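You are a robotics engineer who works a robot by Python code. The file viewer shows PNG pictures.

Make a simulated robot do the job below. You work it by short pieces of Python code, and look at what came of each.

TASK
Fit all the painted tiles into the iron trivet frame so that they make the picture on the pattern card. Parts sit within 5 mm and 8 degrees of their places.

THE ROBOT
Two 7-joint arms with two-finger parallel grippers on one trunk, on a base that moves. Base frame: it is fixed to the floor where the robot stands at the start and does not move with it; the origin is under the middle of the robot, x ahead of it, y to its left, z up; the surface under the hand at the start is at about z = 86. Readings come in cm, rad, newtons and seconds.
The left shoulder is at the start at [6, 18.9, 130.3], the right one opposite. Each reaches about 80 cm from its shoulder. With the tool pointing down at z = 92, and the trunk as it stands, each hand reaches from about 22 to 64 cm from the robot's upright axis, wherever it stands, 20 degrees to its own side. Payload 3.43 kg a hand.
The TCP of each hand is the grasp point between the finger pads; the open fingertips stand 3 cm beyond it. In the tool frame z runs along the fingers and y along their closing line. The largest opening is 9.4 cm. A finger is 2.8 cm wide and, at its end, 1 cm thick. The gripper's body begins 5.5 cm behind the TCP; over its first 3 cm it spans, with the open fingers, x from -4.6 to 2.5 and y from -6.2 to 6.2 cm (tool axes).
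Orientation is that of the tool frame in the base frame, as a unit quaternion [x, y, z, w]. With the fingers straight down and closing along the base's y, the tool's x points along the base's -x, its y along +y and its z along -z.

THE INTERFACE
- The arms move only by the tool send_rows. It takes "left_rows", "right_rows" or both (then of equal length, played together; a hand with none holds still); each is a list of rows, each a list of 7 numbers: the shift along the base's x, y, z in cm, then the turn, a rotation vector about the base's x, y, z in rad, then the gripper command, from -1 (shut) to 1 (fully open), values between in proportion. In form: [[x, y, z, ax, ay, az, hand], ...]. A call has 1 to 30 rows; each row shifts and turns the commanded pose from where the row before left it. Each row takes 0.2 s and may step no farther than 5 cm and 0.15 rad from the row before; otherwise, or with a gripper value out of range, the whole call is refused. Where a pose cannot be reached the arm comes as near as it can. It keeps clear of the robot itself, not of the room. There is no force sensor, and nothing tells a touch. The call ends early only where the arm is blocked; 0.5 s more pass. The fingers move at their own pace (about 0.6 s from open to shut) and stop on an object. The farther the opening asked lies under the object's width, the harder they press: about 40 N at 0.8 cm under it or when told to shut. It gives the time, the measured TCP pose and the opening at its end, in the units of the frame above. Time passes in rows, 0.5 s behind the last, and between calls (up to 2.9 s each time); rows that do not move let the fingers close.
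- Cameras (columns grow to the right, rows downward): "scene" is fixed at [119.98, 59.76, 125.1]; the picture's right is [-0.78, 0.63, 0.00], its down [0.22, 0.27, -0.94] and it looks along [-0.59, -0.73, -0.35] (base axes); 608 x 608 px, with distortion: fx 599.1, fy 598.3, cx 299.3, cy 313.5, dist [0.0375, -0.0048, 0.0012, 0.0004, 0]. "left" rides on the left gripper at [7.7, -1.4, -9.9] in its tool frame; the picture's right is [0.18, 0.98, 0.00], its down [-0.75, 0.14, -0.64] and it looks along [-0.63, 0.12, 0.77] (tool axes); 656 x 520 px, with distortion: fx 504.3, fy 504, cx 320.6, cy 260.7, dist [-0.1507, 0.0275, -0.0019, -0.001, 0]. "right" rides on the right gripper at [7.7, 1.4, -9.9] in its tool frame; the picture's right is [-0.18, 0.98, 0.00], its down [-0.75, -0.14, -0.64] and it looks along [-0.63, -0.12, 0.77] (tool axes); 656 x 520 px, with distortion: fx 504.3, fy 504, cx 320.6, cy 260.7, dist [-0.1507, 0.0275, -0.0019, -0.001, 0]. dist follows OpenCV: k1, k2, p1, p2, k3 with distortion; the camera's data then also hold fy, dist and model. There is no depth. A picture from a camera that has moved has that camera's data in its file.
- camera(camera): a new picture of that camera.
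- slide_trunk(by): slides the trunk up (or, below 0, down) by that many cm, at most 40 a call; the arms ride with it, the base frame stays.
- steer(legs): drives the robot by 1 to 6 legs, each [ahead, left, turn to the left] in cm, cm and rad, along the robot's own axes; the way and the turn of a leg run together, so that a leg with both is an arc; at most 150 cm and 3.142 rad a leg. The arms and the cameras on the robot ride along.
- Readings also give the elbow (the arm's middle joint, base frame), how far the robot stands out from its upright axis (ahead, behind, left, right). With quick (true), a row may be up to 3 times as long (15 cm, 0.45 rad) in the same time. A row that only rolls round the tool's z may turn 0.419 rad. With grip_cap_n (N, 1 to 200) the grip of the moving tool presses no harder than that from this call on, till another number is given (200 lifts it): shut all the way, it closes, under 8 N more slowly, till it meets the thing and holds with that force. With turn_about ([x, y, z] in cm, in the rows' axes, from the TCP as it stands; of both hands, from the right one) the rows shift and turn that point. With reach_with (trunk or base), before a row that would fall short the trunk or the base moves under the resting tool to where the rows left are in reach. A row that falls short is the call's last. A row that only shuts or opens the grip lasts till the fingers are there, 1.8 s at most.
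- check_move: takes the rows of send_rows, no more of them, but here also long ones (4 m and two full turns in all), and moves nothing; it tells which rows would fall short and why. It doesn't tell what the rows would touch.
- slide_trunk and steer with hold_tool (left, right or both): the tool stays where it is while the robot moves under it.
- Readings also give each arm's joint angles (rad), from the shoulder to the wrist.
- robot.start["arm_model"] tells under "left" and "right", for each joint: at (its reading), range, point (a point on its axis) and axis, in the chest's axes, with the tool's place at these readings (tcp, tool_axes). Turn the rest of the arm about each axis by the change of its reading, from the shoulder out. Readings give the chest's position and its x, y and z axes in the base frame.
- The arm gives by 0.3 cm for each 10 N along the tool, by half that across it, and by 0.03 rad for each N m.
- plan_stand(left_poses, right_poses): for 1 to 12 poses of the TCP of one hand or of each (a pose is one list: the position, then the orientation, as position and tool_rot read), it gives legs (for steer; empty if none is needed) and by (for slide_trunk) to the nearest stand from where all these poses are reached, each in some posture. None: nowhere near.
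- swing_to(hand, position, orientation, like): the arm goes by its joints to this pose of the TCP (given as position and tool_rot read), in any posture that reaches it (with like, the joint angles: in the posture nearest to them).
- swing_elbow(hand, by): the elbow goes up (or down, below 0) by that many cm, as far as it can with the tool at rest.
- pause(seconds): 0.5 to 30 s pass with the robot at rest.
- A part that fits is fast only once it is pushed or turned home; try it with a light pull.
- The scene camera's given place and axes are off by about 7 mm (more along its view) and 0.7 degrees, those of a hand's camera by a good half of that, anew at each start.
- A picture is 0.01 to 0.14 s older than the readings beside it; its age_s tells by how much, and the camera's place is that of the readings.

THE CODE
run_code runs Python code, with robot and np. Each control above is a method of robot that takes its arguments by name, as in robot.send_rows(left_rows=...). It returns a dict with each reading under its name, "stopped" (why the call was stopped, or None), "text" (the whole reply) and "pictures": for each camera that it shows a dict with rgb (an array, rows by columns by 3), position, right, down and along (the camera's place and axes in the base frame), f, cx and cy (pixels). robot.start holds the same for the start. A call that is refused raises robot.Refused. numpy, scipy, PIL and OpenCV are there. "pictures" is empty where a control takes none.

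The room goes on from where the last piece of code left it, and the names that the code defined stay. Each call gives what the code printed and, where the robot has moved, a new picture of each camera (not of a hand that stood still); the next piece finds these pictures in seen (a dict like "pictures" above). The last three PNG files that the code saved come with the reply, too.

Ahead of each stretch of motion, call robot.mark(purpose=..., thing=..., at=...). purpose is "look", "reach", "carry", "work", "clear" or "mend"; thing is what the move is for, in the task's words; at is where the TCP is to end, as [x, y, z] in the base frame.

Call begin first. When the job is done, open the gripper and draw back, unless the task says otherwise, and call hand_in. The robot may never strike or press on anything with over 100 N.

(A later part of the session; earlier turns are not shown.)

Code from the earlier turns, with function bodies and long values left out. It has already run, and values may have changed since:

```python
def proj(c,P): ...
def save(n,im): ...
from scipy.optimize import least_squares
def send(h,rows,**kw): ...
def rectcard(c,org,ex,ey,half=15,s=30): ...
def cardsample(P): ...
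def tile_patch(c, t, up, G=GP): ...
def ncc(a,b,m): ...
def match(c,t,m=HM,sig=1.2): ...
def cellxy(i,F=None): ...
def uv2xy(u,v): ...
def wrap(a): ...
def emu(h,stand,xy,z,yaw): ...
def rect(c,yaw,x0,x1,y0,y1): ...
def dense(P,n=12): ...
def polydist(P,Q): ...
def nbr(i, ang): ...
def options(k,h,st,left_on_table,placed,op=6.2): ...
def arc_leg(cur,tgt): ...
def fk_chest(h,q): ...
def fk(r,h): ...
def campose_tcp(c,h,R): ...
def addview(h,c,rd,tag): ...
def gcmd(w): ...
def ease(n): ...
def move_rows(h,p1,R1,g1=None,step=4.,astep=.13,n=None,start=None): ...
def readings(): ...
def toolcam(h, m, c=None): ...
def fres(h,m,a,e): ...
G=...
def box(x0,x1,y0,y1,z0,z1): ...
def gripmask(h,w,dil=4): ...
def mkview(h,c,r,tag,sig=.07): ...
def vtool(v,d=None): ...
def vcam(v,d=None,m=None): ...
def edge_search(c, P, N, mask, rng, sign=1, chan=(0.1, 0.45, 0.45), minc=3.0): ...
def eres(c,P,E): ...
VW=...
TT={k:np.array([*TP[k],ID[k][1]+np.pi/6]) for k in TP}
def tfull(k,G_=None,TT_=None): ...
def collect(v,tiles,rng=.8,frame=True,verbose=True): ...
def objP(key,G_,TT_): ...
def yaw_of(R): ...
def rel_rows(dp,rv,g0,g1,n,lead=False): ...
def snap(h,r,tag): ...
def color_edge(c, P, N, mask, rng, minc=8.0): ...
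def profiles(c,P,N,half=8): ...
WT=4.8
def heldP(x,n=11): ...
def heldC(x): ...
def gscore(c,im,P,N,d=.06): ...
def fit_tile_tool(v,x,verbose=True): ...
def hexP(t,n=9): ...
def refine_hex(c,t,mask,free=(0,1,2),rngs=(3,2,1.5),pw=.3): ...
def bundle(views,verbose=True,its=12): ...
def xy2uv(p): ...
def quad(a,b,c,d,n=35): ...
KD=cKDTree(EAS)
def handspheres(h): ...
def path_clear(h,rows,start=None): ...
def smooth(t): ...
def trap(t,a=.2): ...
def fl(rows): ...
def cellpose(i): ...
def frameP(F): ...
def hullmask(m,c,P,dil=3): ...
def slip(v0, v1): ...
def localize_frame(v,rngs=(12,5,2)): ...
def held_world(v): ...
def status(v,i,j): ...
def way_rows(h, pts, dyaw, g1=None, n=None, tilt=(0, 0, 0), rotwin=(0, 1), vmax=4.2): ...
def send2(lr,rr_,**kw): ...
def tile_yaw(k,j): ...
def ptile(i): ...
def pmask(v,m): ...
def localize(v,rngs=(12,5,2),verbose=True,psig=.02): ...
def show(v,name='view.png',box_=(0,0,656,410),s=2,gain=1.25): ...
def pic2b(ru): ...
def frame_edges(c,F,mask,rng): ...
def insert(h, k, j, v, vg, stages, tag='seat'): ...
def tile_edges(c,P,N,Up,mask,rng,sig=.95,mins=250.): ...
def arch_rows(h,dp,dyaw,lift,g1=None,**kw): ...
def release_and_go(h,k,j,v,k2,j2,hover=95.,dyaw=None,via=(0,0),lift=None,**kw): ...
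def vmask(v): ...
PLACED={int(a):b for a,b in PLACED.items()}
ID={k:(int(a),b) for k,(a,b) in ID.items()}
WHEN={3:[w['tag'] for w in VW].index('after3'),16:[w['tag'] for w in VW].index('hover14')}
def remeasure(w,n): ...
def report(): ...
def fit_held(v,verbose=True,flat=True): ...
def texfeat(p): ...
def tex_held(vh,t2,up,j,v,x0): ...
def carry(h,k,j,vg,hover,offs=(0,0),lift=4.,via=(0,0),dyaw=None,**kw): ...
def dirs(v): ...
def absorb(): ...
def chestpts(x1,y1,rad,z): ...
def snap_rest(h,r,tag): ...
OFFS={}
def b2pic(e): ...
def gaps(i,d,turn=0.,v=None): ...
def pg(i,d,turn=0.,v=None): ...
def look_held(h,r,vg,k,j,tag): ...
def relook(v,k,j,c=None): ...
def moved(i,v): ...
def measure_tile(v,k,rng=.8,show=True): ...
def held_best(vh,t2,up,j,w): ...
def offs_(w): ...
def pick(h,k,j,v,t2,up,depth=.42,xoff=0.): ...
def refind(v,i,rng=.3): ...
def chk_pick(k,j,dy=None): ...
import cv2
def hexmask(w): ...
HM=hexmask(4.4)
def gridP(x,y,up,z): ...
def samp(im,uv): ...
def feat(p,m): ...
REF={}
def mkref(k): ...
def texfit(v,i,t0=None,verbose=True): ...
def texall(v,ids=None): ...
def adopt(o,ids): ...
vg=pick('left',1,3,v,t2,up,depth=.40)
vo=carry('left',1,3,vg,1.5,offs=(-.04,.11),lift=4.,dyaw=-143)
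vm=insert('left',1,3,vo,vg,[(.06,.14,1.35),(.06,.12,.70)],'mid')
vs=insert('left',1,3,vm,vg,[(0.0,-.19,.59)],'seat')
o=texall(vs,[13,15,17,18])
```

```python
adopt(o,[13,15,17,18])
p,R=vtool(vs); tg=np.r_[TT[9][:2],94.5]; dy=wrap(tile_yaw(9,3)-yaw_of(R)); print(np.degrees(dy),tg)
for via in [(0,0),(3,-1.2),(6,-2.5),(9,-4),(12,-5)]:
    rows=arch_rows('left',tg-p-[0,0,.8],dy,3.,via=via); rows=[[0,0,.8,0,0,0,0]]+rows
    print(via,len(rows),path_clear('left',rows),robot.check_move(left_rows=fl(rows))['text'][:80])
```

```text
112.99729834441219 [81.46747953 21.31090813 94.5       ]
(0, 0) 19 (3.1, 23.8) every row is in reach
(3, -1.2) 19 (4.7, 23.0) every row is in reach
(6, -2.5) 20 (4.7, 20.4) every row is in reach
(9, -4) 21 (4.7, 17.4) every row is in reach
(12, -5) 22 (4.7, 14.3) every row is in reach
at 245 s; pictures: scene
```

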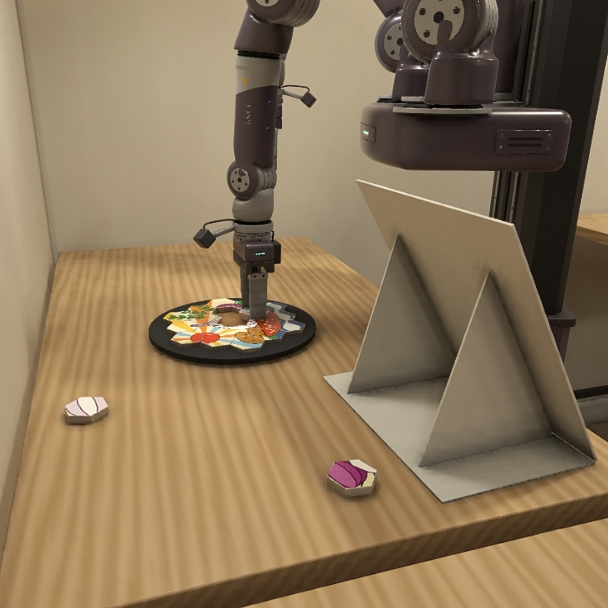

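```python
am=robot.start['arm_model']['left']; 
print(am if not isinstance(am,dict) else {k:am[k] for k in am})
print(handspheres('left').round(1)); E_=KD.data; print(E_.min(0),E_.max(0)); print(E_[E_[:,2]>E_[:,2].max()-.3][[0,-1]])
```

```text
{'at': [-0.50457, -0.02129, 0.21747, 2.31815, 0.0, 0.62745, 0.5044], 'range': [[-2.25147, 2.25147], [-0.31416, 2.70526], [-0.45379, 1.65806], [0.03491, 2.56563], [-2.86234, 2.86234], [-2.00713, 0.95993], [-3.00197, 3.00197]], 'point': [[5.9, 18.93, -9.96], [5.9, 18.94, 0.04], [5.59, 19.11, 15.91], [11.26, 15.97, 30.81], [18.17, 12.16, 25.85], [27.63, 6.93, 10.97], [27.64, 6.93, 3.97]], 'axis': [[-0.0008, 0.0004, 1.0], [0.4834, 0.8754, 0.0], [0.4834, 0.8754, 0.0], [0.4834, 0.8754, 0.0], [-0.5145, 0.2841, 0.8091], [0.4834, 0.8754, 0.0], [-0.0007, 0.0004, 1.0]], 'slides': [False, False, False, False, False, False, False], 'tcp': [27.65, 6.92, -9.53], 'tool_axes': [[-1.0, 0.0001, -0.0007], [0.0001, 1.0, -0.0004], [0.0007, -0.0004, -1.0]]}
[[  8.5  -1.5 -11.    3. ]
 [  5.    0.  -13.    1.5]
 [  0.    0.  -13.    4. ]
 [  0.    0.  -17.    4.5]
 [  0.    0.  -20.5   6. ]
 [  0.    0.  -25.    5.5]
 [  0.    0.  -30.    5. ]
 [ -4.3  -5.9  -6.    0.5]
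 [ -4.3  -5.9  -8.    0.5]
 [ -4.3  -5.9 -10.5   0.5]
 [ -4.3  -3.   -6.    0.5]
 [ -4.3  -3.   -8.    0.5]
 [ -4.3  -3.  -10.5   0.5]
 [ -4.3   0.   -6.    0.5]
 [ -4.3   0.   -8.    0.5]
 [ -4.3   0.  -10.5   0.5]
 [ -4.3   3.   -6.    0.5]
 [ -4.3   3.   -8.    0.5]
 [ -4.3   3.  -10.5   0.5]
 [ -4.3   5.9  -6.    0.5]
 [ -4.3   5.9  -8.    0.5]
 [ -4.3   5.9 -10.5   0.5]
 [ -1.   -5.9  -6.    0.5]
 [ -1.   -5.9  -8.    0.5]
 [ -1.   -5.9 -10.5   0.5]
 [ -1.   -3.   -6.    0.5]
 [ -1.   -3.   -8.    0.5]
 [ -1.   -3.  -10.5   0.5]
 [ -1.    0.   -6.    0.5]
 [ -1.    0.   -8.    0.5]
 [ -1.    0.  -10.5   0.5]
 [ -1.    3.   -6.    0.5]
 [ -1.    3.   -8.    0.5]
 [ -1.    3.  -10.5   0.5]
 [ -1.    5.9  -6.    0.5]
 [ -1.    5.9  -8.    0.5]
 [ -1.    5.9 -10.5   0.5]
 [  2.2  -5.9  -6.    0.5]
 [  2.2  -5.9  -8.    0.5]
 [  2.2  -5.9 -10.5   0.5]
 [  2.2  -3.   -6.    0.5]
 [  2.2  -3.   -8.    0.5]
 [  2.2  -3.  -10.5   0.5]
 [  2.2   0.   -6.    0.5]
 [  2.2   0.   -8.    0.5]
 [  2.2   0.  -10.5   0.5]
 [  2.2   3.   -6.    0.5]
 [  2.2   3.   -8.    0.5]
 [  2.2   3.  -10.5   0.5]
 [  2.2   5.9  -6.    0.5]
 [  2.2   5.9  -8.    0.5]
 [  2.2   5.9 -10.5   0.5]
 [ -1.   -4.3   2.5   0.5]
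 [ -1.   -4.3   0.    0.5]
 [ -1.   -4.3  -3.    0.5]
 [ -1.    4.3   2.5   0.5]
 [ -1.    4.3   0.    0.5]
 [ -1.    4.3  -3.    0.5]
 [  1.   -4.3   2.5   0.5]
 [  1.   -4.3   0.    0.5]
 [  1.   -4.3  -3.    0.5]
 [  1.    4.3   2.5   0.5]
 [  1.    4.3   0.    0.5]
 [  1.    4.3  -3.    0.5]
 [ -2.5   0.    3.    0.5]
 [  2.5   0.    3.    0.5]]
[48.51523321  2.10090478 86.2       ] [ 73.86572083  35.57734593 114.04941401]
[[ 63.85318203   2.10090478 114.04941401]
 [ 72.98060186  30.90505875 114.03215596]]
at 245 s; pictures: none, as the robot has not moved
```

```python
v,t1,t2,i,up=release_and_go('left',1,3,vs,9,3,hover=94.5,via=(6,-2.5)); WHEN[14]=len(VW)-1
print(t1,t2,i,np.degrees(up))
```

```text
go 19 rows, turn 113.0 clear (4.7, 20.4) every row is in reach
left t 245.9 stopped None pos [ 63.13 -22.87  91.83] err [-0.04 -0.02  0.13] rot err [-0.001  0.002 -0.004] w 5.94 pics []
left t 250.7 stopped None pos [81.4  21.31 94.37] err [-0.09 -0.14  0.13] rot err [ 0.002  0.005 -0.005] w 5.94 pics []
t9 at [81.44 21.31] moved [-0.03 -0.01] mad 0.43 54 | free z [81.45 21.25] 87.05 0.2 | match c 10 0.64 next 0.61 up 92.4 was 92.8
[81.44028469 21.30562506  2.13656027  4.8        87.17516494] [81.45212164 21.24767627  2.13785716  4.8        87.05413481] 10 452.4158859760219
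at 251 s; pictures: scene, left, tile.png
```

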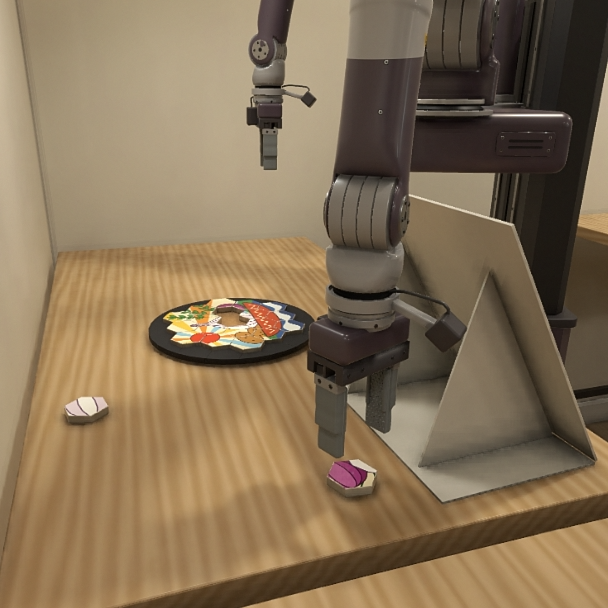

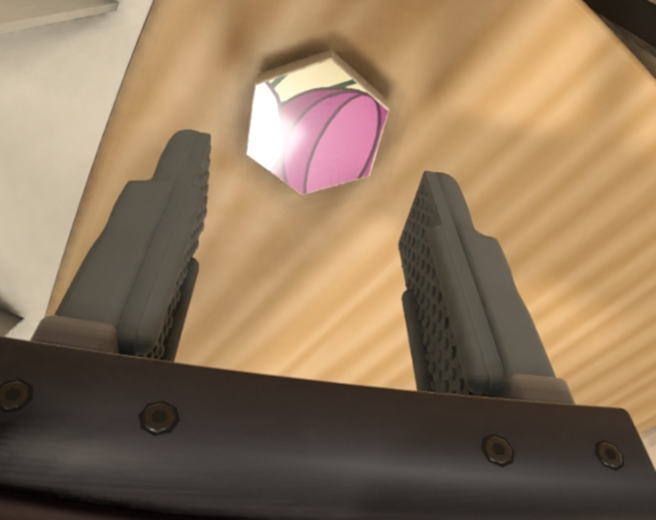

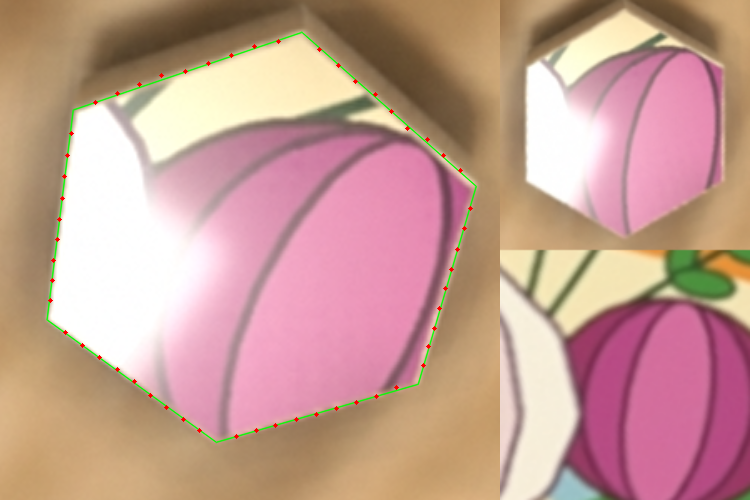

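```python
try:
    vg=pick('left',9,3,v,t2,up,depth=.35)
except AssertionError as e:
    print('assert',e); vg=VW[-1]
print(vg['tag'],vg['held']); mkref(9)
```

```text
pick [ 0.09 -0.13 -4.63] [ 0.006 -0.003 -0.008] hover fk-cmd [-0.15  0.03  0.18]
  clear (3.4, 25.6) every row is in reach
left t 253.4 stopped None pos [81.38 21.31 89.57] err [-0.2  -0.01 -0.04] rot err [ 0.002 -0.    -0.003] w 4.74 pics []
held [ 0.058  0.016  2.563  0.004 -0.005  0.005] [(9, 0.52), (11, -0.05), (11, -0.02), (11, 0.86), (9, -0.43), (10, 0.1)] mad 0.32 score 32.9
  tex [ 0.058  0.01   2.535  0.002 -0.005  0.005] 0.78
fk moved [ 0.17 -0.12 -4.67]
grip9 [ 0.05801033  0.01323944  2.54924559  0.00286402 -0.00466322  0.00458412]
at 253 s; pictures: scene, left, held.png
```

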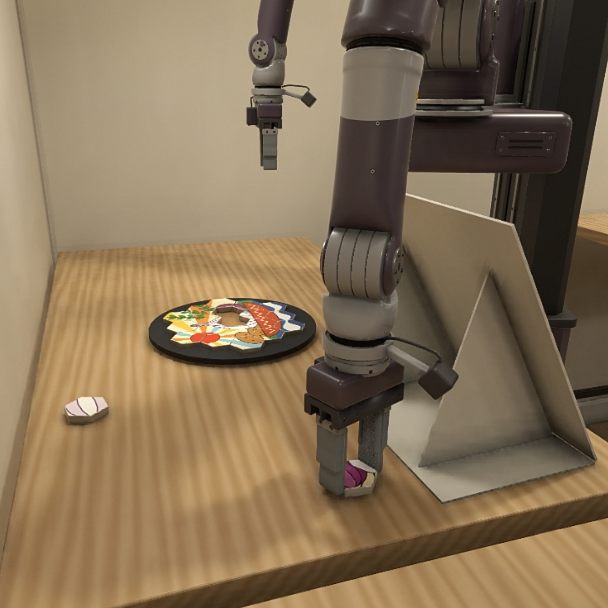

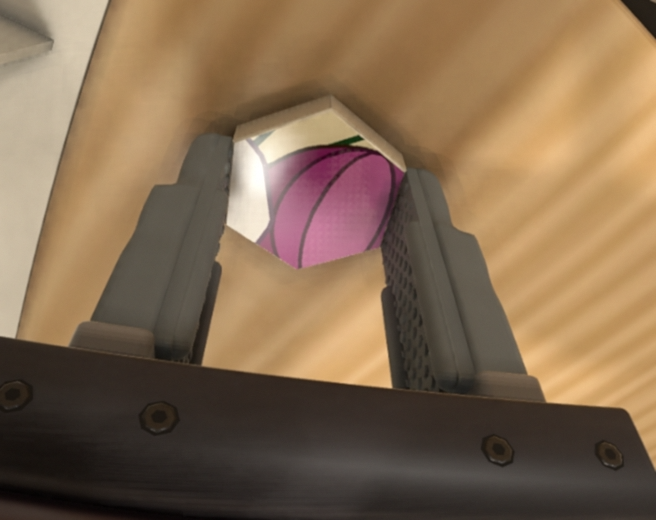

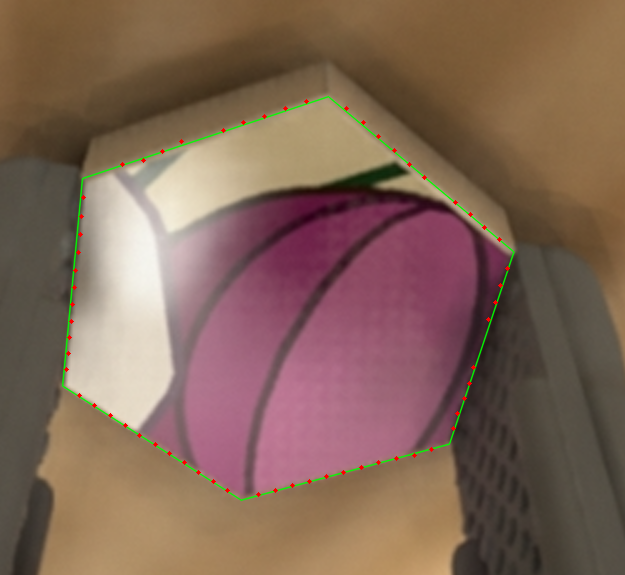

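```python
OFFS['left']=np.array([-.10,-.10,.2])
vo=carry('left',9,3,vg,1.5,offs=(-.08,-.0),lift=4.,via=(6,-2.5),dyaw=-113); offs_(vo); o=texall(vo)
```

```text
carry 21 rows, turn -112.0 clear (3.8, 17.4) every row is in reach
left t 258.2 stopped None pos [ 66.37 -26.85  91.82] err [-0.04 -0.34 -0.01] rot err [ 0.001 -0.004 -0.005] w 4.74 pics []
slip (array([ 0.18, -0.  ]), np.float64(0.88))
over9 d [-0.113  0.022  0.028 -0.013 -0.    -0.001] rim 0 tiles {16: (10, 0.18, (0.13, -0.14, -0.0)), 15: (17, 0.4, (0.01, 0.01, -0.0)), 6: (32, 0.32, (0.03, 0.04, -0.0)), 8: (25, 0.74, (-0.04, -0.08, 0.0)), 12: (12, 0.21, (-0.04, -0.07, 0.0)), 11: (29, 0.15, (-0.01, -0.01, -0.0)), 18: (36, 0.31, (0.05, -0.01, 0.0)), 4: (19, 0.66, (0.01, 0.01, 0.0)), 13: (29, 0.34, (0.05, 0.01, -0.0)), 5: (27, 0.2, (-0.04, 0.04, -0.01)), 14: (15, 0.22, (-0.06, 0.03, -0.0))}
  tile-cell xy [-0.063 -0.076] (right,up [ 0.093 -0.033]) yaw -0.15 above seat 1.285 tilt [-0.0016 -0.0072]
  gaps at [ 0.093 -0.033] {'R11': 0.0, 'UR6': 0.078, 'UL5': 0.233, 'DL14': 0.273, 'DR15': 0.036}
  joints [-0.408, 0.75, 1.031, 1.143, 0.0, 0.216, -2.377] fk-cmd [-0.11 -0.24  0.03] vis-cmd [-0.19 -0.22 -0.02]
c4: tex [-0.047  0.113] turn 0.89 ncc 0.98 vis 0.37 | stored [-0.074  0.079]
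c5: tex [0.006 0.079] turn -0.01 ncc 0.98 vis 0.59 | stored [0.043 0.145]
c6: tex [-0.065  0.032] turn -0.39 ncc 0.98 vis 0.83 | stored [-0.006  0.035]
c8: tex [0.122 0.168] turn -0.58 ncc 0.97 vis 0.37 | stored [0.061 0.052]
c11: tex [0.133 0.025] turn -0.59 ncc 0.79 vis 0.45 | stored [0.001 0.07 ]
c13: tex [-0.027  0.097] turn 0.1 ncc 0.94 vis 0.59 | stored [-0.089 -0.042]
c14: tex [ 0.001 -0.036] turn -0.16 ncc 0.98 vis 0.33 | stored [ 0.022 -0.143]
c15: tex [0.028 0.018] turn -0.65 ncc 0.97 vis 0.51 | stored [ 0.037 -0.02 ]
c16: tex [0.069 0.205] turn -0.57 ncc 0.97 vis 0.4 | stored [-0.039 -0.02 ]
c18: tex [0.012 0.067] turn -1.16 ncc 0.96 vis 0.7 | stored [ 0.019 -0.027]
at 258 s; pictures: scene, left, view.png
```

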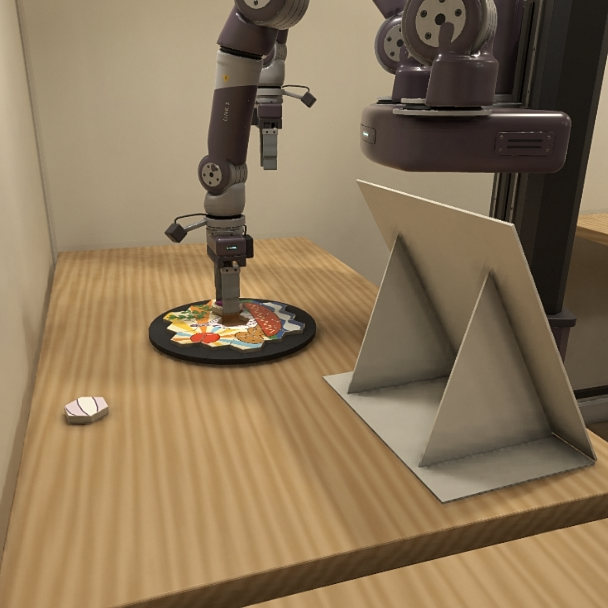

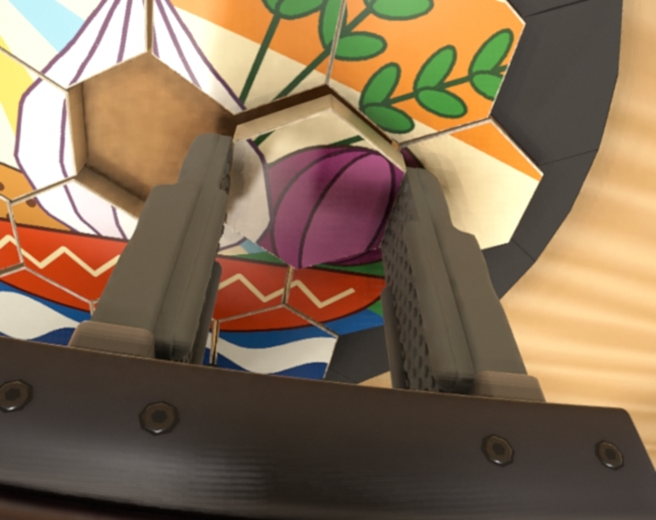

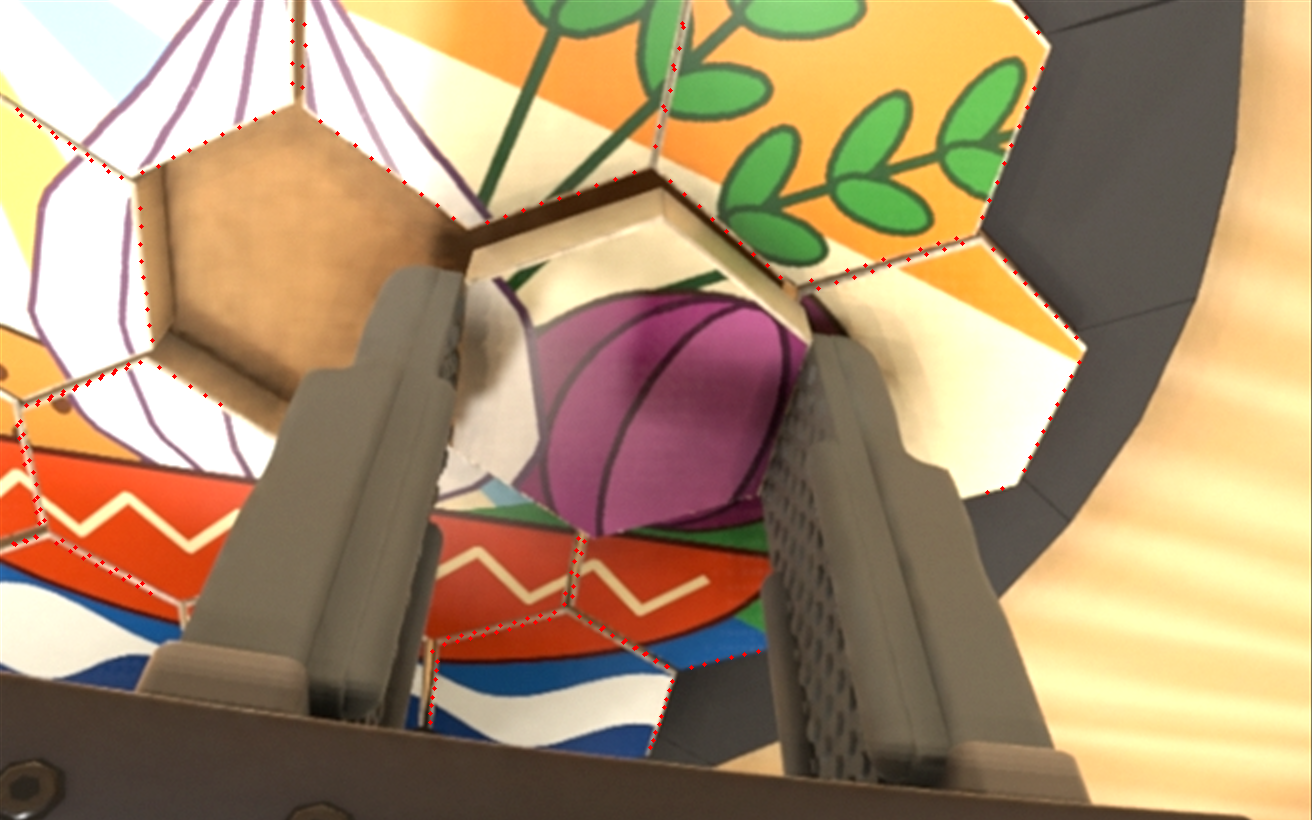

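```python
def texloc(v,d0=None,sig=None,it=3,skip=(),verbose=True):
    if d0 is not None: v['d']=np.array(d0,float)
    sig=sig or {}; F=G['frame'][2]; z=G['ptop'][0]; cur={}
    for n in range(it):
        c=vcam(v); obs={}
        for i in sorted(PLACED):
            if i in skip or PLACED[i] not in REF: continue
            t=TT[('p',i)]; t0=cur.get(i,np.r_[t[:2],2*wrap(t[2]-F-np.pi/6)])
            r=texfit(v,i,t0)
            if r is None or r[2]<.9: continue
            P=gridP(*r[0],F+r[1],z); uv=proj(c,P); ok=(uv[...,0]>5)&(uv[...,0]<650)&(uv[...,1]>5)&(uv[...,1]<514)&HM
            m=vmask(v); ok[ok]=m[uv[ok][:,1].astype(int),uv[ok][:,0].astype(int)]==0
            idx=np.argwhere(ok); idx=idx[np.linspace(0,len(idx)-1,9).astype(int)]
            obs[i]=(idx,uv[idx[:,0],idx[:,1]],r)
        ks=list(obs)
        def f(y):
            c=vcam(v,y[:6]); out=[y[:6]/([.15]*3+[.003]*3)]
            for m_,i in enumerate(ks):
                t=TT[('p',i)]+y[6+3*m_:9+3*m_]; idx,uv,r=obs[i]; P=gridP(t[0],t[1],t[2]-np.pi/6,z)[idx[:,0],idx[:,1]]
                s=sig.get(i,.025); out+=[(proj(c,P)-uv).ravel()/.9,y[6+3*m_:9+3*m_]/[s,s,s/3]]
            return np.concatenate(out)
        s=least_squares(f,np.r_[v['d'],np.zeros(3*len(ks))]); v['d']=s.x[:6].copy()
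        res={i:TT[('p',i)]+s.x[6+3*m_:9+3*m_] for m_,i in enumerate(ks)}
        cur={i:np.r_[t[:2],2*wrap(t[2]-F-np.pi/6)] for i,t in res.items()}
    v['pt']={i:(np.r_[t,WT,z],None,9.) for i,t in res.items()}; v['tex']=res
    if verbose:
        print(v['tag'],'d',v['d'].round(3),'cost',round(s.cost,1))
        for i in ks: print(f'  c{i}',b2pic(res[i][:2]-cellpose(i)).round(3),np.degrees(wrap(res[i][2]-F-np.pi/6)).round(2),'stored',b2pic(TT[('p',i)][:2]-cellpose(i)).round(3),'ncc',round(obs[i][2][2],2))
    return res
res=texloc(vo,d0=[-.03,-.02,0,0,0,0],sig={5:.06,14:.06})
e,ey,hz=status(vo,10,3); pg(10,b2pic(e),ey,vo); offs_(vo)
```

```text
over9 d [-0.115 -0.056  0.092  0.001 -0.001 -0.002] cost 4.1
  c4 [-0.063  0.098] 0.85 stored [-0.074  0.079] ncc 0.98
  c5 [0.024 0.059] 0.15 stored [0.043 0.145] ncc 0.98
  c6 [-0.032  0.033] -0.23 stored [-0.006  0.035] ncc 0.98
  c8 [0.047 0.061] -0.32 stored [0.061 0.052] ncc 0.98
  c13 [-0.093 -0.045] 0.03 stored [-0.089 -0.042] ncc 0.97
  c14 [ 0.017 -0.118] -0.05 stored [ 0.022 -0.143] ncc 0.98
  c15 [ 0.05 -0.02] -0.04 stored [ 0.037 -0.02 ] ncc 0.97
  c16 [-0.021 -0.022] 0.03 stored [-0.039 -0.02 ] ncc 0.98
  c18 [ 0.022 -0.034] -0.52 stored [ 0.019 -0.027] ncc 0.97
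  tile-cell xy [-0.062 -0.12 ] (right,up [ 0.134 -0.018]) yaw -0.21 above seat 1.349 tilt [-0.0008  0.0063]
  gaps at [ 0.134 -0.018] {'R11': -0.063, 'UR6': 0.048, 'UL5': 0.201, 'DL14': 0.229, 'DR15': 0.043}
  joints [-0.408, 0.75, 1.031, 1.143, 0.0, 0.216, -2.377] fk-cmd [-0.11 -0.24  0.03] vis-cmd [-0.19 -0.3   0.05]
at 258 s; pictures: none, as the robot has not moved
```

```python
for i_ in (5,14,6): TT[('p',i_)]=res[i_].copy()
def look_held(h,r,vg,k,j,tag):
    v=snap(h,r,f'{tag}{k}'); v['held']=vg['held'].copy(); s=slip(vg,v); v['slip']=s; print('slip',s)
    texloc(v,d0=[-.05,-.03,.03,0,0,0]); e,ey,hz=status(v,ID[k][0],j); pg(ID[k][0],b2pic(e),ey,v); v['ptx']=v['pt']; v['pt']={}; show(v); return v
vo['pt']={}
vm=insert('left',9,3,vo,vg,[(.095,-.02,1.2),(.095,-.02,.6)],'mid'); offs_(vm)
```

```text
tile-cell xy [-0.062 -0.12 ] (right,up [ 0.134 -0.018]) yaw -0.21 above seat 1.349 tilt [-0.0008  0.0063]
left t 259.7 stopped None pos [ 66.4  -26.59  91.27] err [-0.02 -0.12  0.19] rot err [ 0.001  0.007 -0.003] w 4.74 pics []
slip (array([0.18, 0.  ]), np.float64(0.88))
mid9 d [-0.14  -0.021  0.011  0.    -0.001 -0.002] cost 2.4
  c4 [-0.067  0.094] 0.86 stored [-0.074  0.079] ncc 0.98
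  c5 [0.016 0.055] 0.13 stored [0.024 0.059] ncc 0.98
  c6 [-0.045  0.031] -0.25 stored [-0.032  0.033] ncc 0.99
  c8 [0.046 0.063] -0.32 stored [0.061 0.052] ncc 0.98
  c13 [-0.095 -0.045] 0.03 stored [-0.089 -0.042] ncc 0.98
  c14 [ 0.013 -0.118] -0.1 stored [ 0.017 -0.118] ncc 0.98
  c15 [ 0.043 -0.024] -0.01 stored [ 0.037 -0.02 ] ncc 0.97
  c16 [-0.016 -0.025] -0.02 stored [-0.039 -0.02 ] ncc 0.98
  c18 [ 0.026 -0.032] -0.5 stored [ 0.019 -0.027] ncc 0.97
  tile-cell xy [0.005 0.072] (right,up [-0.07 -0.02]) yaw 0.18 above seat 0.707 tilt [-0.0079  0.0046]
  gaps at [-0.07 -0.02] {'R11': 0.151, 'UR6': 0.134, 'UL5': 0.109, 'DL14': 0.125, 'DR15': 0.143}
  commanded [ 0.011  0.038 -0.749] moved [ 0.068  0.192 -0.642] fk [ 0.091  0.18  -0.597]
  joints [-0.4, 0.771, 1.03, 1.131, 0.028, 0.209, -2.405] fk-cmd [-0.03 -0.1   0.18] vis-cmd [-0.12 -0.14  0.16]
at 260 s; pictures: scene, left, view.png
```

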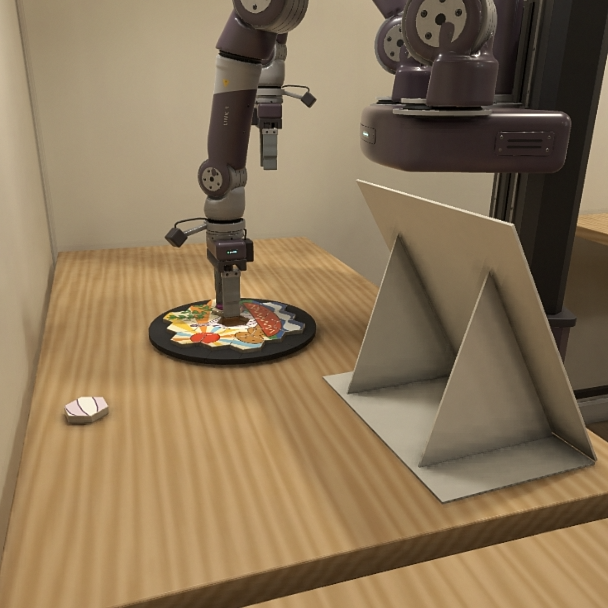

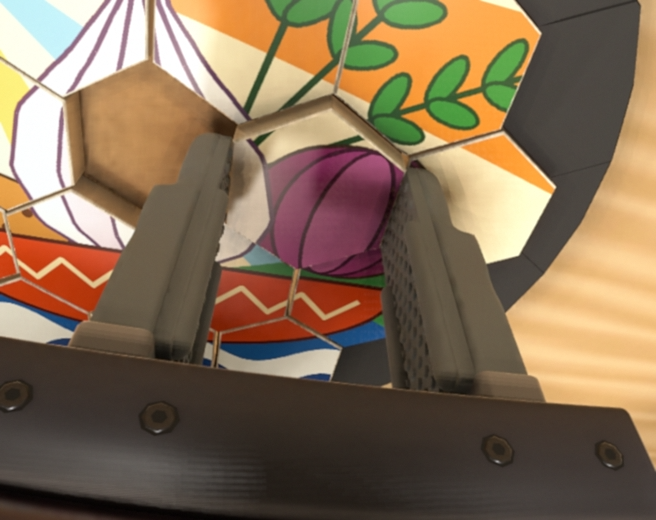

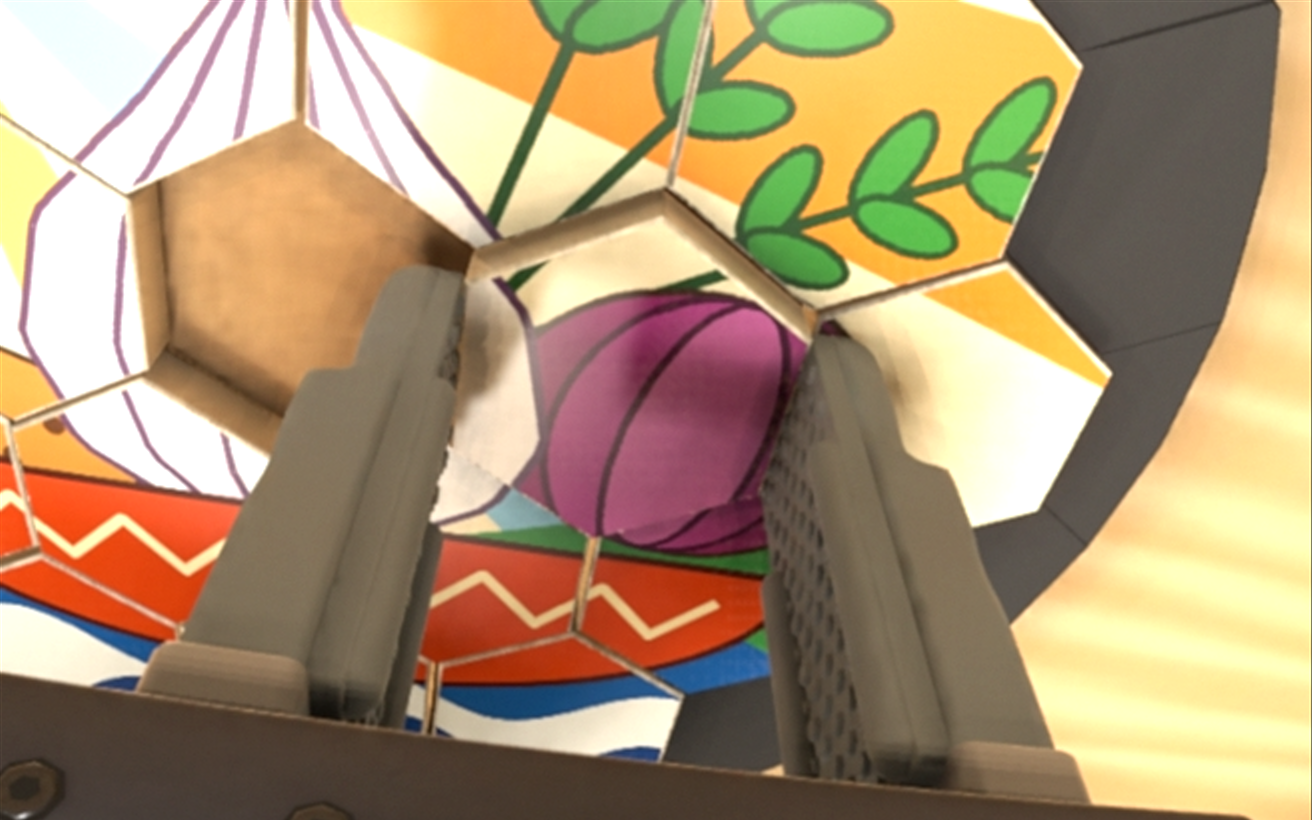

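```python
vs=insert('left',9,3,vm,vg,[(.21,-.02,.58)],'seat'); offs_(vs)
```

```text
tile-cell xy [0.005 0.072] (right,up [-0.07 -0.02]) yaw 0.18 above seat 0.707 tilt [-0.0079  0.0046]
left t 260.3 stopped None pos [ 66.45 -26.93  90.99] err [ 0.12 -0.2   0.03] rot err [ 0.002  0.004 -0.002] w 4.74 pics []
slip (array([0.15, 0.  ]), np.float64(0.88))
seat9 d [-0.154  0.01   0.016  0.001 -0.001 -0.002] cost 3.5
  c4 [-0.065  0.089] 0.83 stored [-0.074  0.079] ncc 0.97
  c5 [0.015 0.05 ] 0.11 stored [0.024 0.059] ncc 0.97
  c6 [-0.033  0.044] 0.08 stored [-0.032  0.033] ncc 0.98
  c8 [0.046 0.063] -0.37 stored [0.061 0.052] ncc 0.98
  c13 [-0.097 -0.045] 0.01 stored [-0.089 -0.042] ncc 0.97
  c14 [ 0.006 -0.118] -0.11 stored [ 0.017 -0.118] ncc 0.98
  c15 [ 0.035 -0.027] -0.05 stored [ 0.037 -0.02 ] ncc 0.97
  c16 [-0.009 -0.026] -0.08 stored [-0.039 -0.02 ] ncc 0.97
  c18 [ 0.024 -0.03 ] -0.42 stored [ 0.019 -0.027] ncc 0.97
  tile-cell xy [-0.068 -0.146] (right,up [ 0.16  -0.014]) yaw 0.12 above seat 0.532 tilt [-0.0078  0.0068]
  gaps at [ 0.16  -0.014] {'R11': -0.08, 'UR6': 0.041, 'UL5': 0.215, 'DL14': 0.25, 'DR15': 0.032}
  commanded [-0.096 -0.263 -0.127] moved [-0.073 -0.218 -0.174] fk [-0.046 -0.249 -0.183]
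  joints [-0.405, 0.785, 1.021, 1.121, 0.023, 0.216, -2.395] fk-cmd [ 0.02 -0.09  0.13] vis-cmd [-0.1  -0.1   0.11]
at 260 s; pictures: scene, view.png
```

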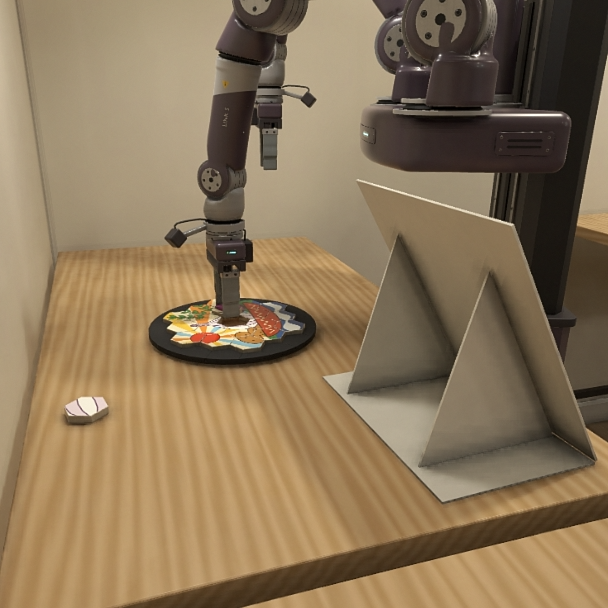

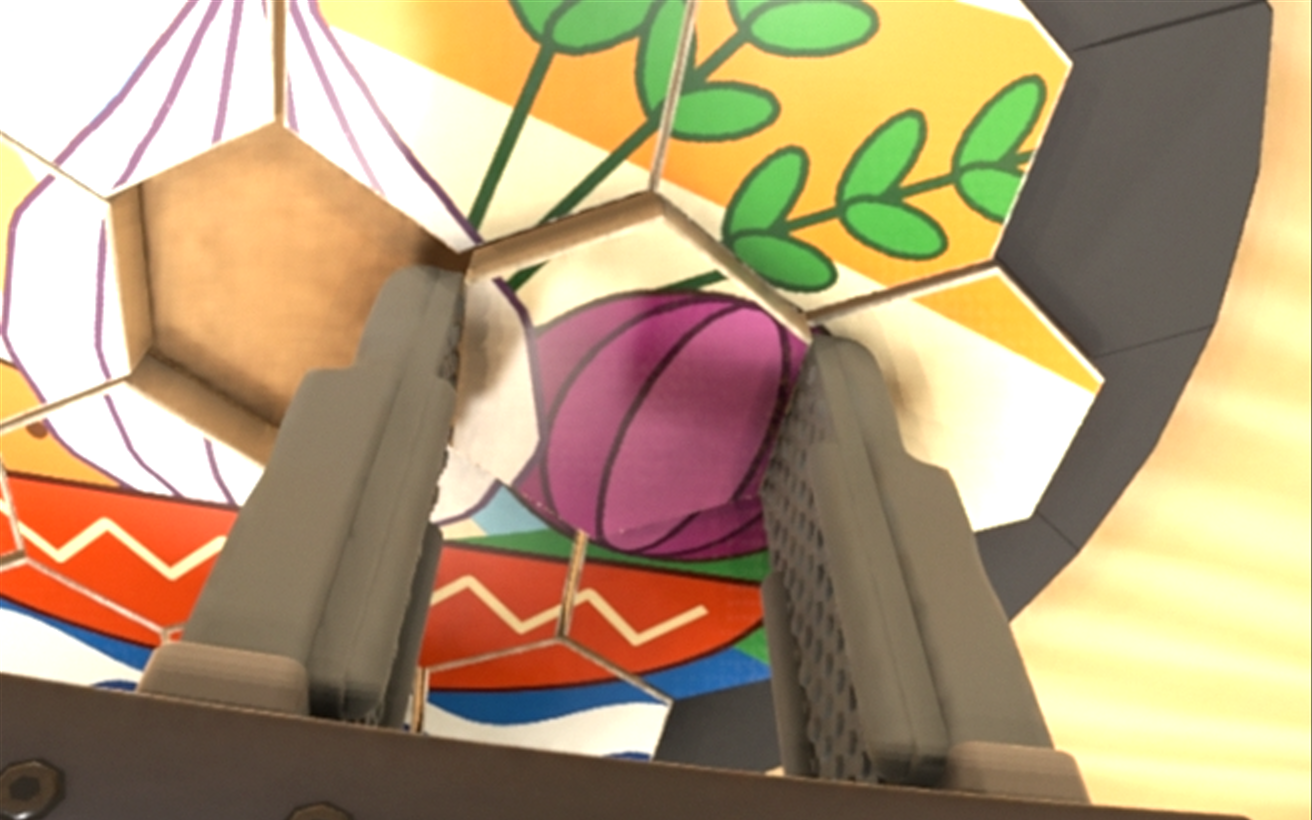

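```python
for i_ in (4,5,8,13,14,15,16): TT[('p',i_)]=vs['tex'][i_].copy()
v,t1,t2,i,up=release_and_go('left',9,3,vs,3,-2,hover=94.5,dyaw=161); WHEN[10]=len(VW)-1
print(t1,t2,i,np.degrees(up))
```

```text
go 24 rows, turn 161.0 clear (20.6, 0.5) every row is in reach
left t 261.3 stopped None pos [ 66.17 -26.78  91.89] err [-0.16 -0.05  0.13] rot err [-0.003 -0.003 -0.002] w 5.93 pics []
left t 266.6 stopped None pos [98.32 -9.88 94.46] err [ 0.22 -0.06  0.07] rot err [ 0.001  0.001 -0.004] w 5.93 pics []
t3 at [98.09 -9.9 ] moved [0.08 0.01] mad 0.19 52 | free z [98.09 -9.91] 87.17 0.21 | match c 9 0.72 next 0.42 up 81.9 was 81.0
[98.08837132 -9.90442642  1.95327555  4.8        87.17516494] [98.09058656 -9.90616438  1.95300913  4.8        87.16819061] 9 441.9144450632572
at 267 s; pictures: scene, left, tile.png
```

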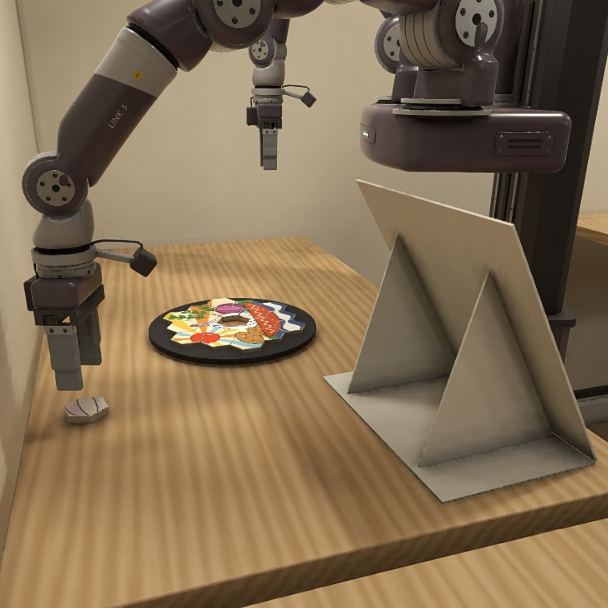

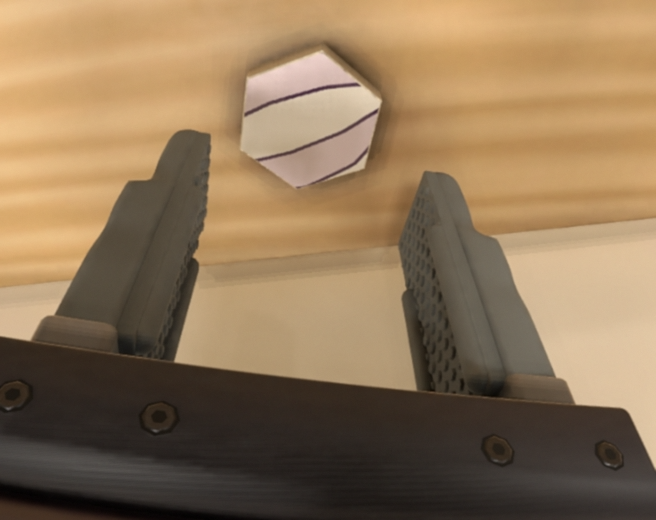

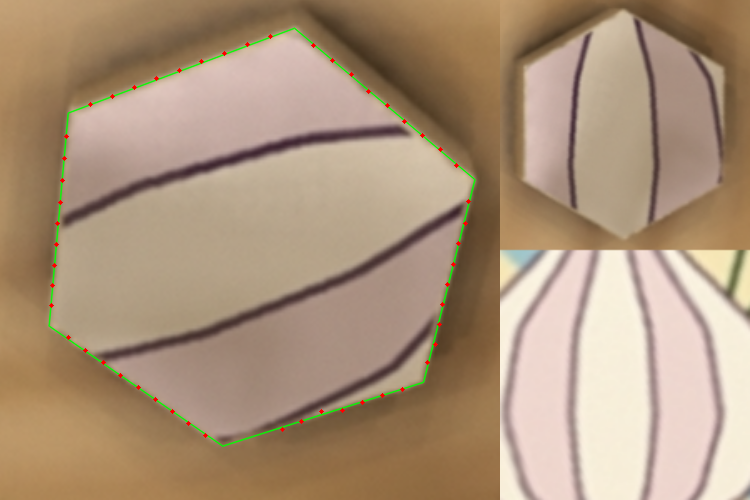

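```python
try:
    vg=pick('left',3,-2,v,t2,up,depth=.40)
except AssertionError as e:
    print('assert',e); vg=VW[-1]
print(vg['tag'],vg['held']); mkref(3)
```

```text
pick [-0.19 -0.07 -4.76] [-0.002 -0.001  0.018] hover fk-cmd [0.14 0.05 0.21]
  clear (25.4, 0.5) every row is in reach
left t 269.6 stopped None pos [97.98 -9.93 89.5 ] err [ 0.06 -0.04 -0.13] rot err [-0.002  0.002 -0.005] w 4.74 pics []
held [-0.065 -0.003  2.481 -0.002 -0.001 -0.002] [(8, 0.85), (6, 0.38), (10, -0.16), (3, 1.36), (10, 0.1), (11, -0.12)] mad 0.32 score 25.9
  tex [-0.05   0.003  2.454 -0.008 -0.001 -0.002] 0.92
fk moved [-0.44 -0.05 -4.99]
grip3 [-0.05794102  0.00008916  2.4674249  -0.00527591 -0.00088012 -0.00165555]
at 270 s; pictures: scene, left, held.png
```

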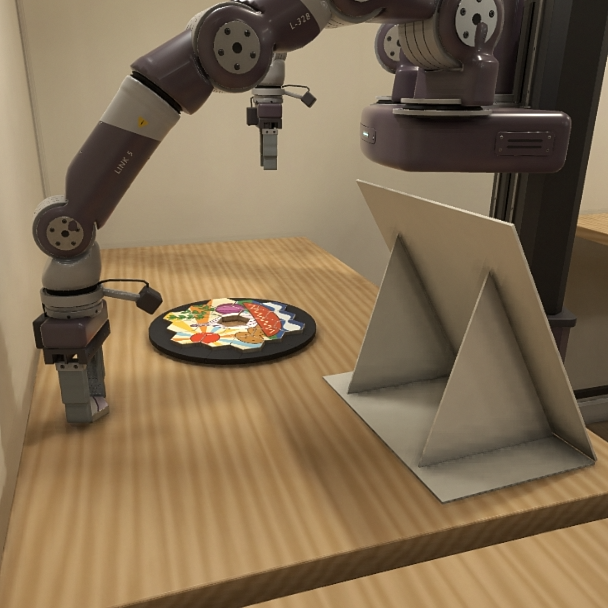

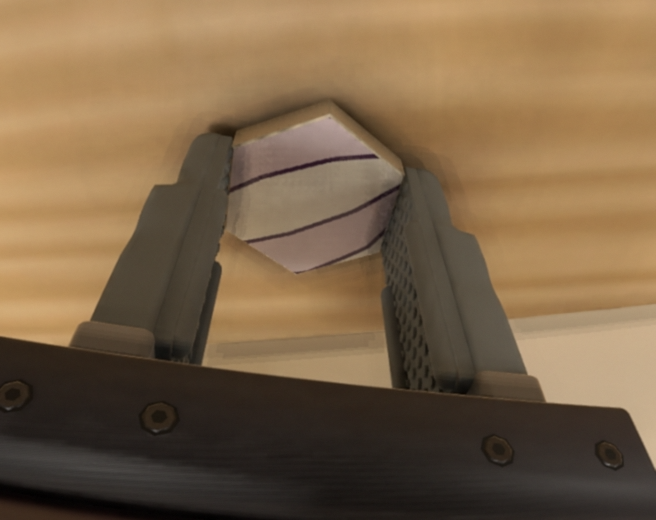

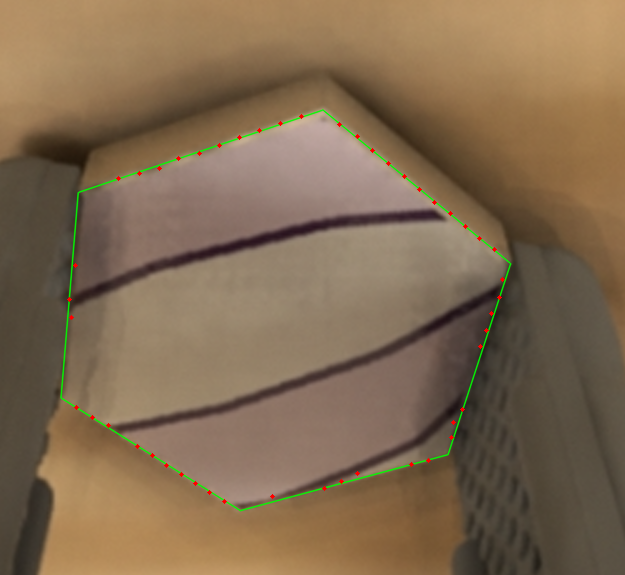

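```python
OFFS['left']=np.array([-.09,-.08,.16])
vo=carry('left',3,-2,vg,1.55,offs=(.075,-.035),lift=3.8,dyaw=-102); offs_(vo)
```

```text
carry 17 rows, turn -102.0 clear (17.9, 0.7) every row is in reach
left t 273.5 stopped None pos [ 68.15 -22.2   92.01] err [ 0.07 -0.14  0.17] rot err [ 0.    -0.003 -0.004] w 4.74 pics []
slip (array([-0.11, -0.17]), np.float64(0.97))
over3 d [-0.035 -0.02  -0.009 -0.    -0.    -0.   ] cost 1.1
  c1 [0.02  0.049] -0.13 stored [0.019 0.038] ncc 0.98
  c2 [0.055 0.043] -0.09 stored [0.051 0.05 ] ncc 0.99
  c4 [-0.066  0.083] 0.86 stored [-0.065  0.089] ncc 0.97
  c5 [0.003 0.056] 0.14 stored [0.015 0.05 ] ncc 0.97
  c8 [0.052 0.06 ] -0.31 stored [0.046 0.063] ncc 0.98
  c12 [-0.019  0.12 ] -0.18 stored [-0.025  0.118] ncc 0.96
  c13 [-0.087 -0.043] 0.03 stored [-0.097 -0.045] ncc 0.97
  c14 [ 0.004 -0.117] -0.09 stored [ 0.006 -0.118] ncc 0.98
  c15 [ 0.034 -0.024] 0.0 stored [ 0.035 -0.027] ncc 0.95
  c16 [-0.015 -0.022] 0.02 stored [-0.009 -0.026] ncc 0.98
  c17 [-0.045  0.009] -0.44 stored [-0.038  0.022] ncc 0.97
  tile-cell xy [ 0.093 -0.084] (right,up [0.048 0.116]) yaw 0.02 above seat 1.533 tilt [ 0.0033 -0.0046]
  gaps at [0.048 0.116] {'R10': 0.198, 'UR5': 0.01, 'UL4': 0.096, 'L8': 0.076, 'DL13': 0.292, 'DR14': 0.266}
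  joints [-0.291, 0.677, 1.103, 1.23, -0.007, 0.127, -1.445] fk-cmd [ 0.11 -0.02  0.23] vis-cmd [ 0.05 -0.1   0.14]
at 274 s; pictures: scene, left, view.png
```

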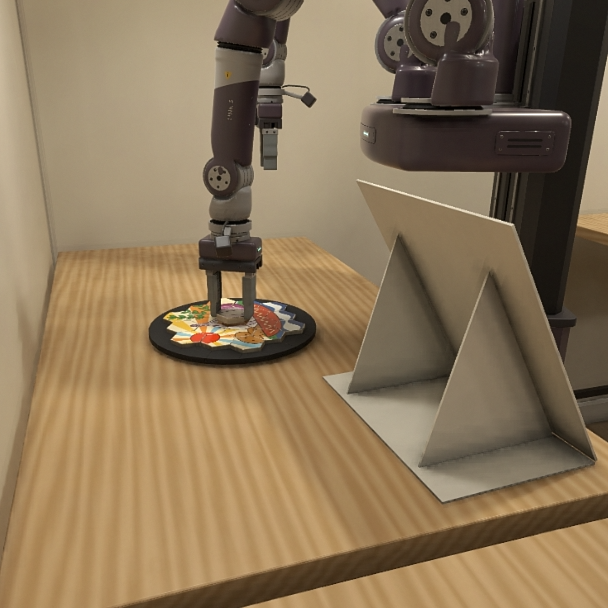

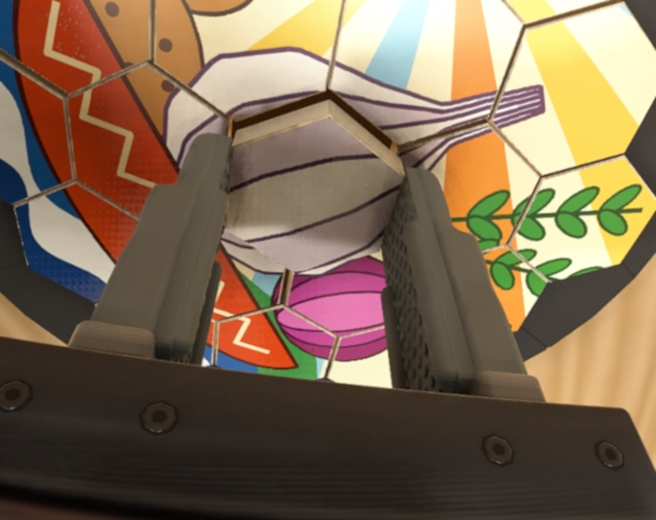

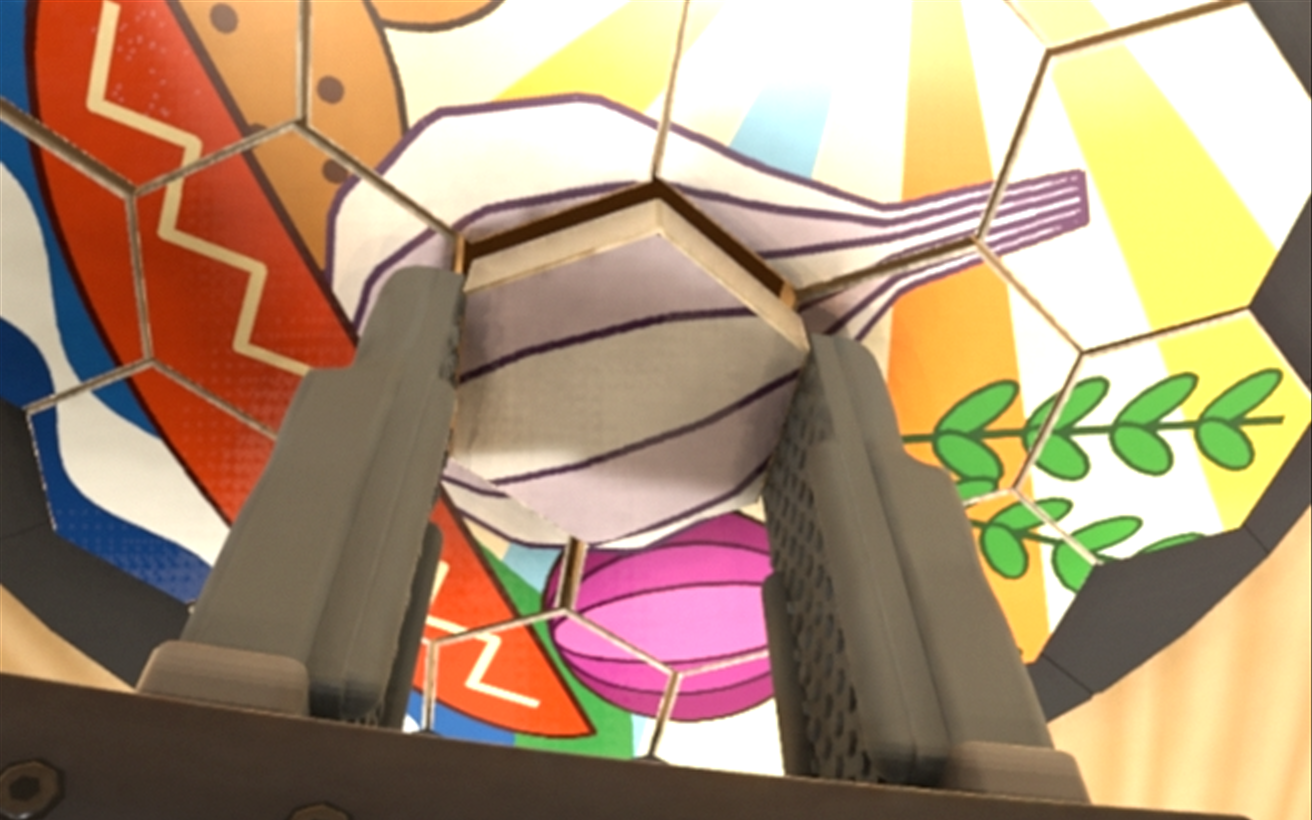

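```python
def ref_from_grip(k,j):
    w=[w for w in VW if w['tag']==f'over{k}'][-1]; c=vcam(w); q,Rw=held_world(w)
    REF[k]=samp(c['rgb'].astype(float),proj(c,gridP(q[0],q[1],yaw_of(Rw)-j*np.pi/3,q[2])))
ref_from_grip(9,3); save('r9.png',cv2.resize(REF[9].astype(np.uint8),None,fx=3,fy=3))
o=texall(vo,[10,5,4,8,13,14])
```

```text
c10: tex [0.146 0.067] turn -1.17 ncc 0.89 vis 0.49 | stored [ 0.16  -0.014]
c5: tex [-0.001  0.058] turn 0.1 ncc 0.97 vis 0.41 | stored [0.015 0.05 ]
c4: tex [-0.066  0.083] turn 0.87 ncc 0.97 vis 0.86 | stored [-0.065  0.089]
c8: tex [0.053 0.059] turn -0.28 ncc 0.98 vis 0.63 | stored [0.046 0.063]
c13: tex [-0.085 -0.043] turn 0.0 ncc 0.97 vis 0.58 | stored [-0.097 -0.045]
c14: tex [ 0.006 -0.117] turn 0.0 ncc 0.98 vis 0.31 | stored [ 0.006 -0.118]
at 274 s; pictures: r9.png
```

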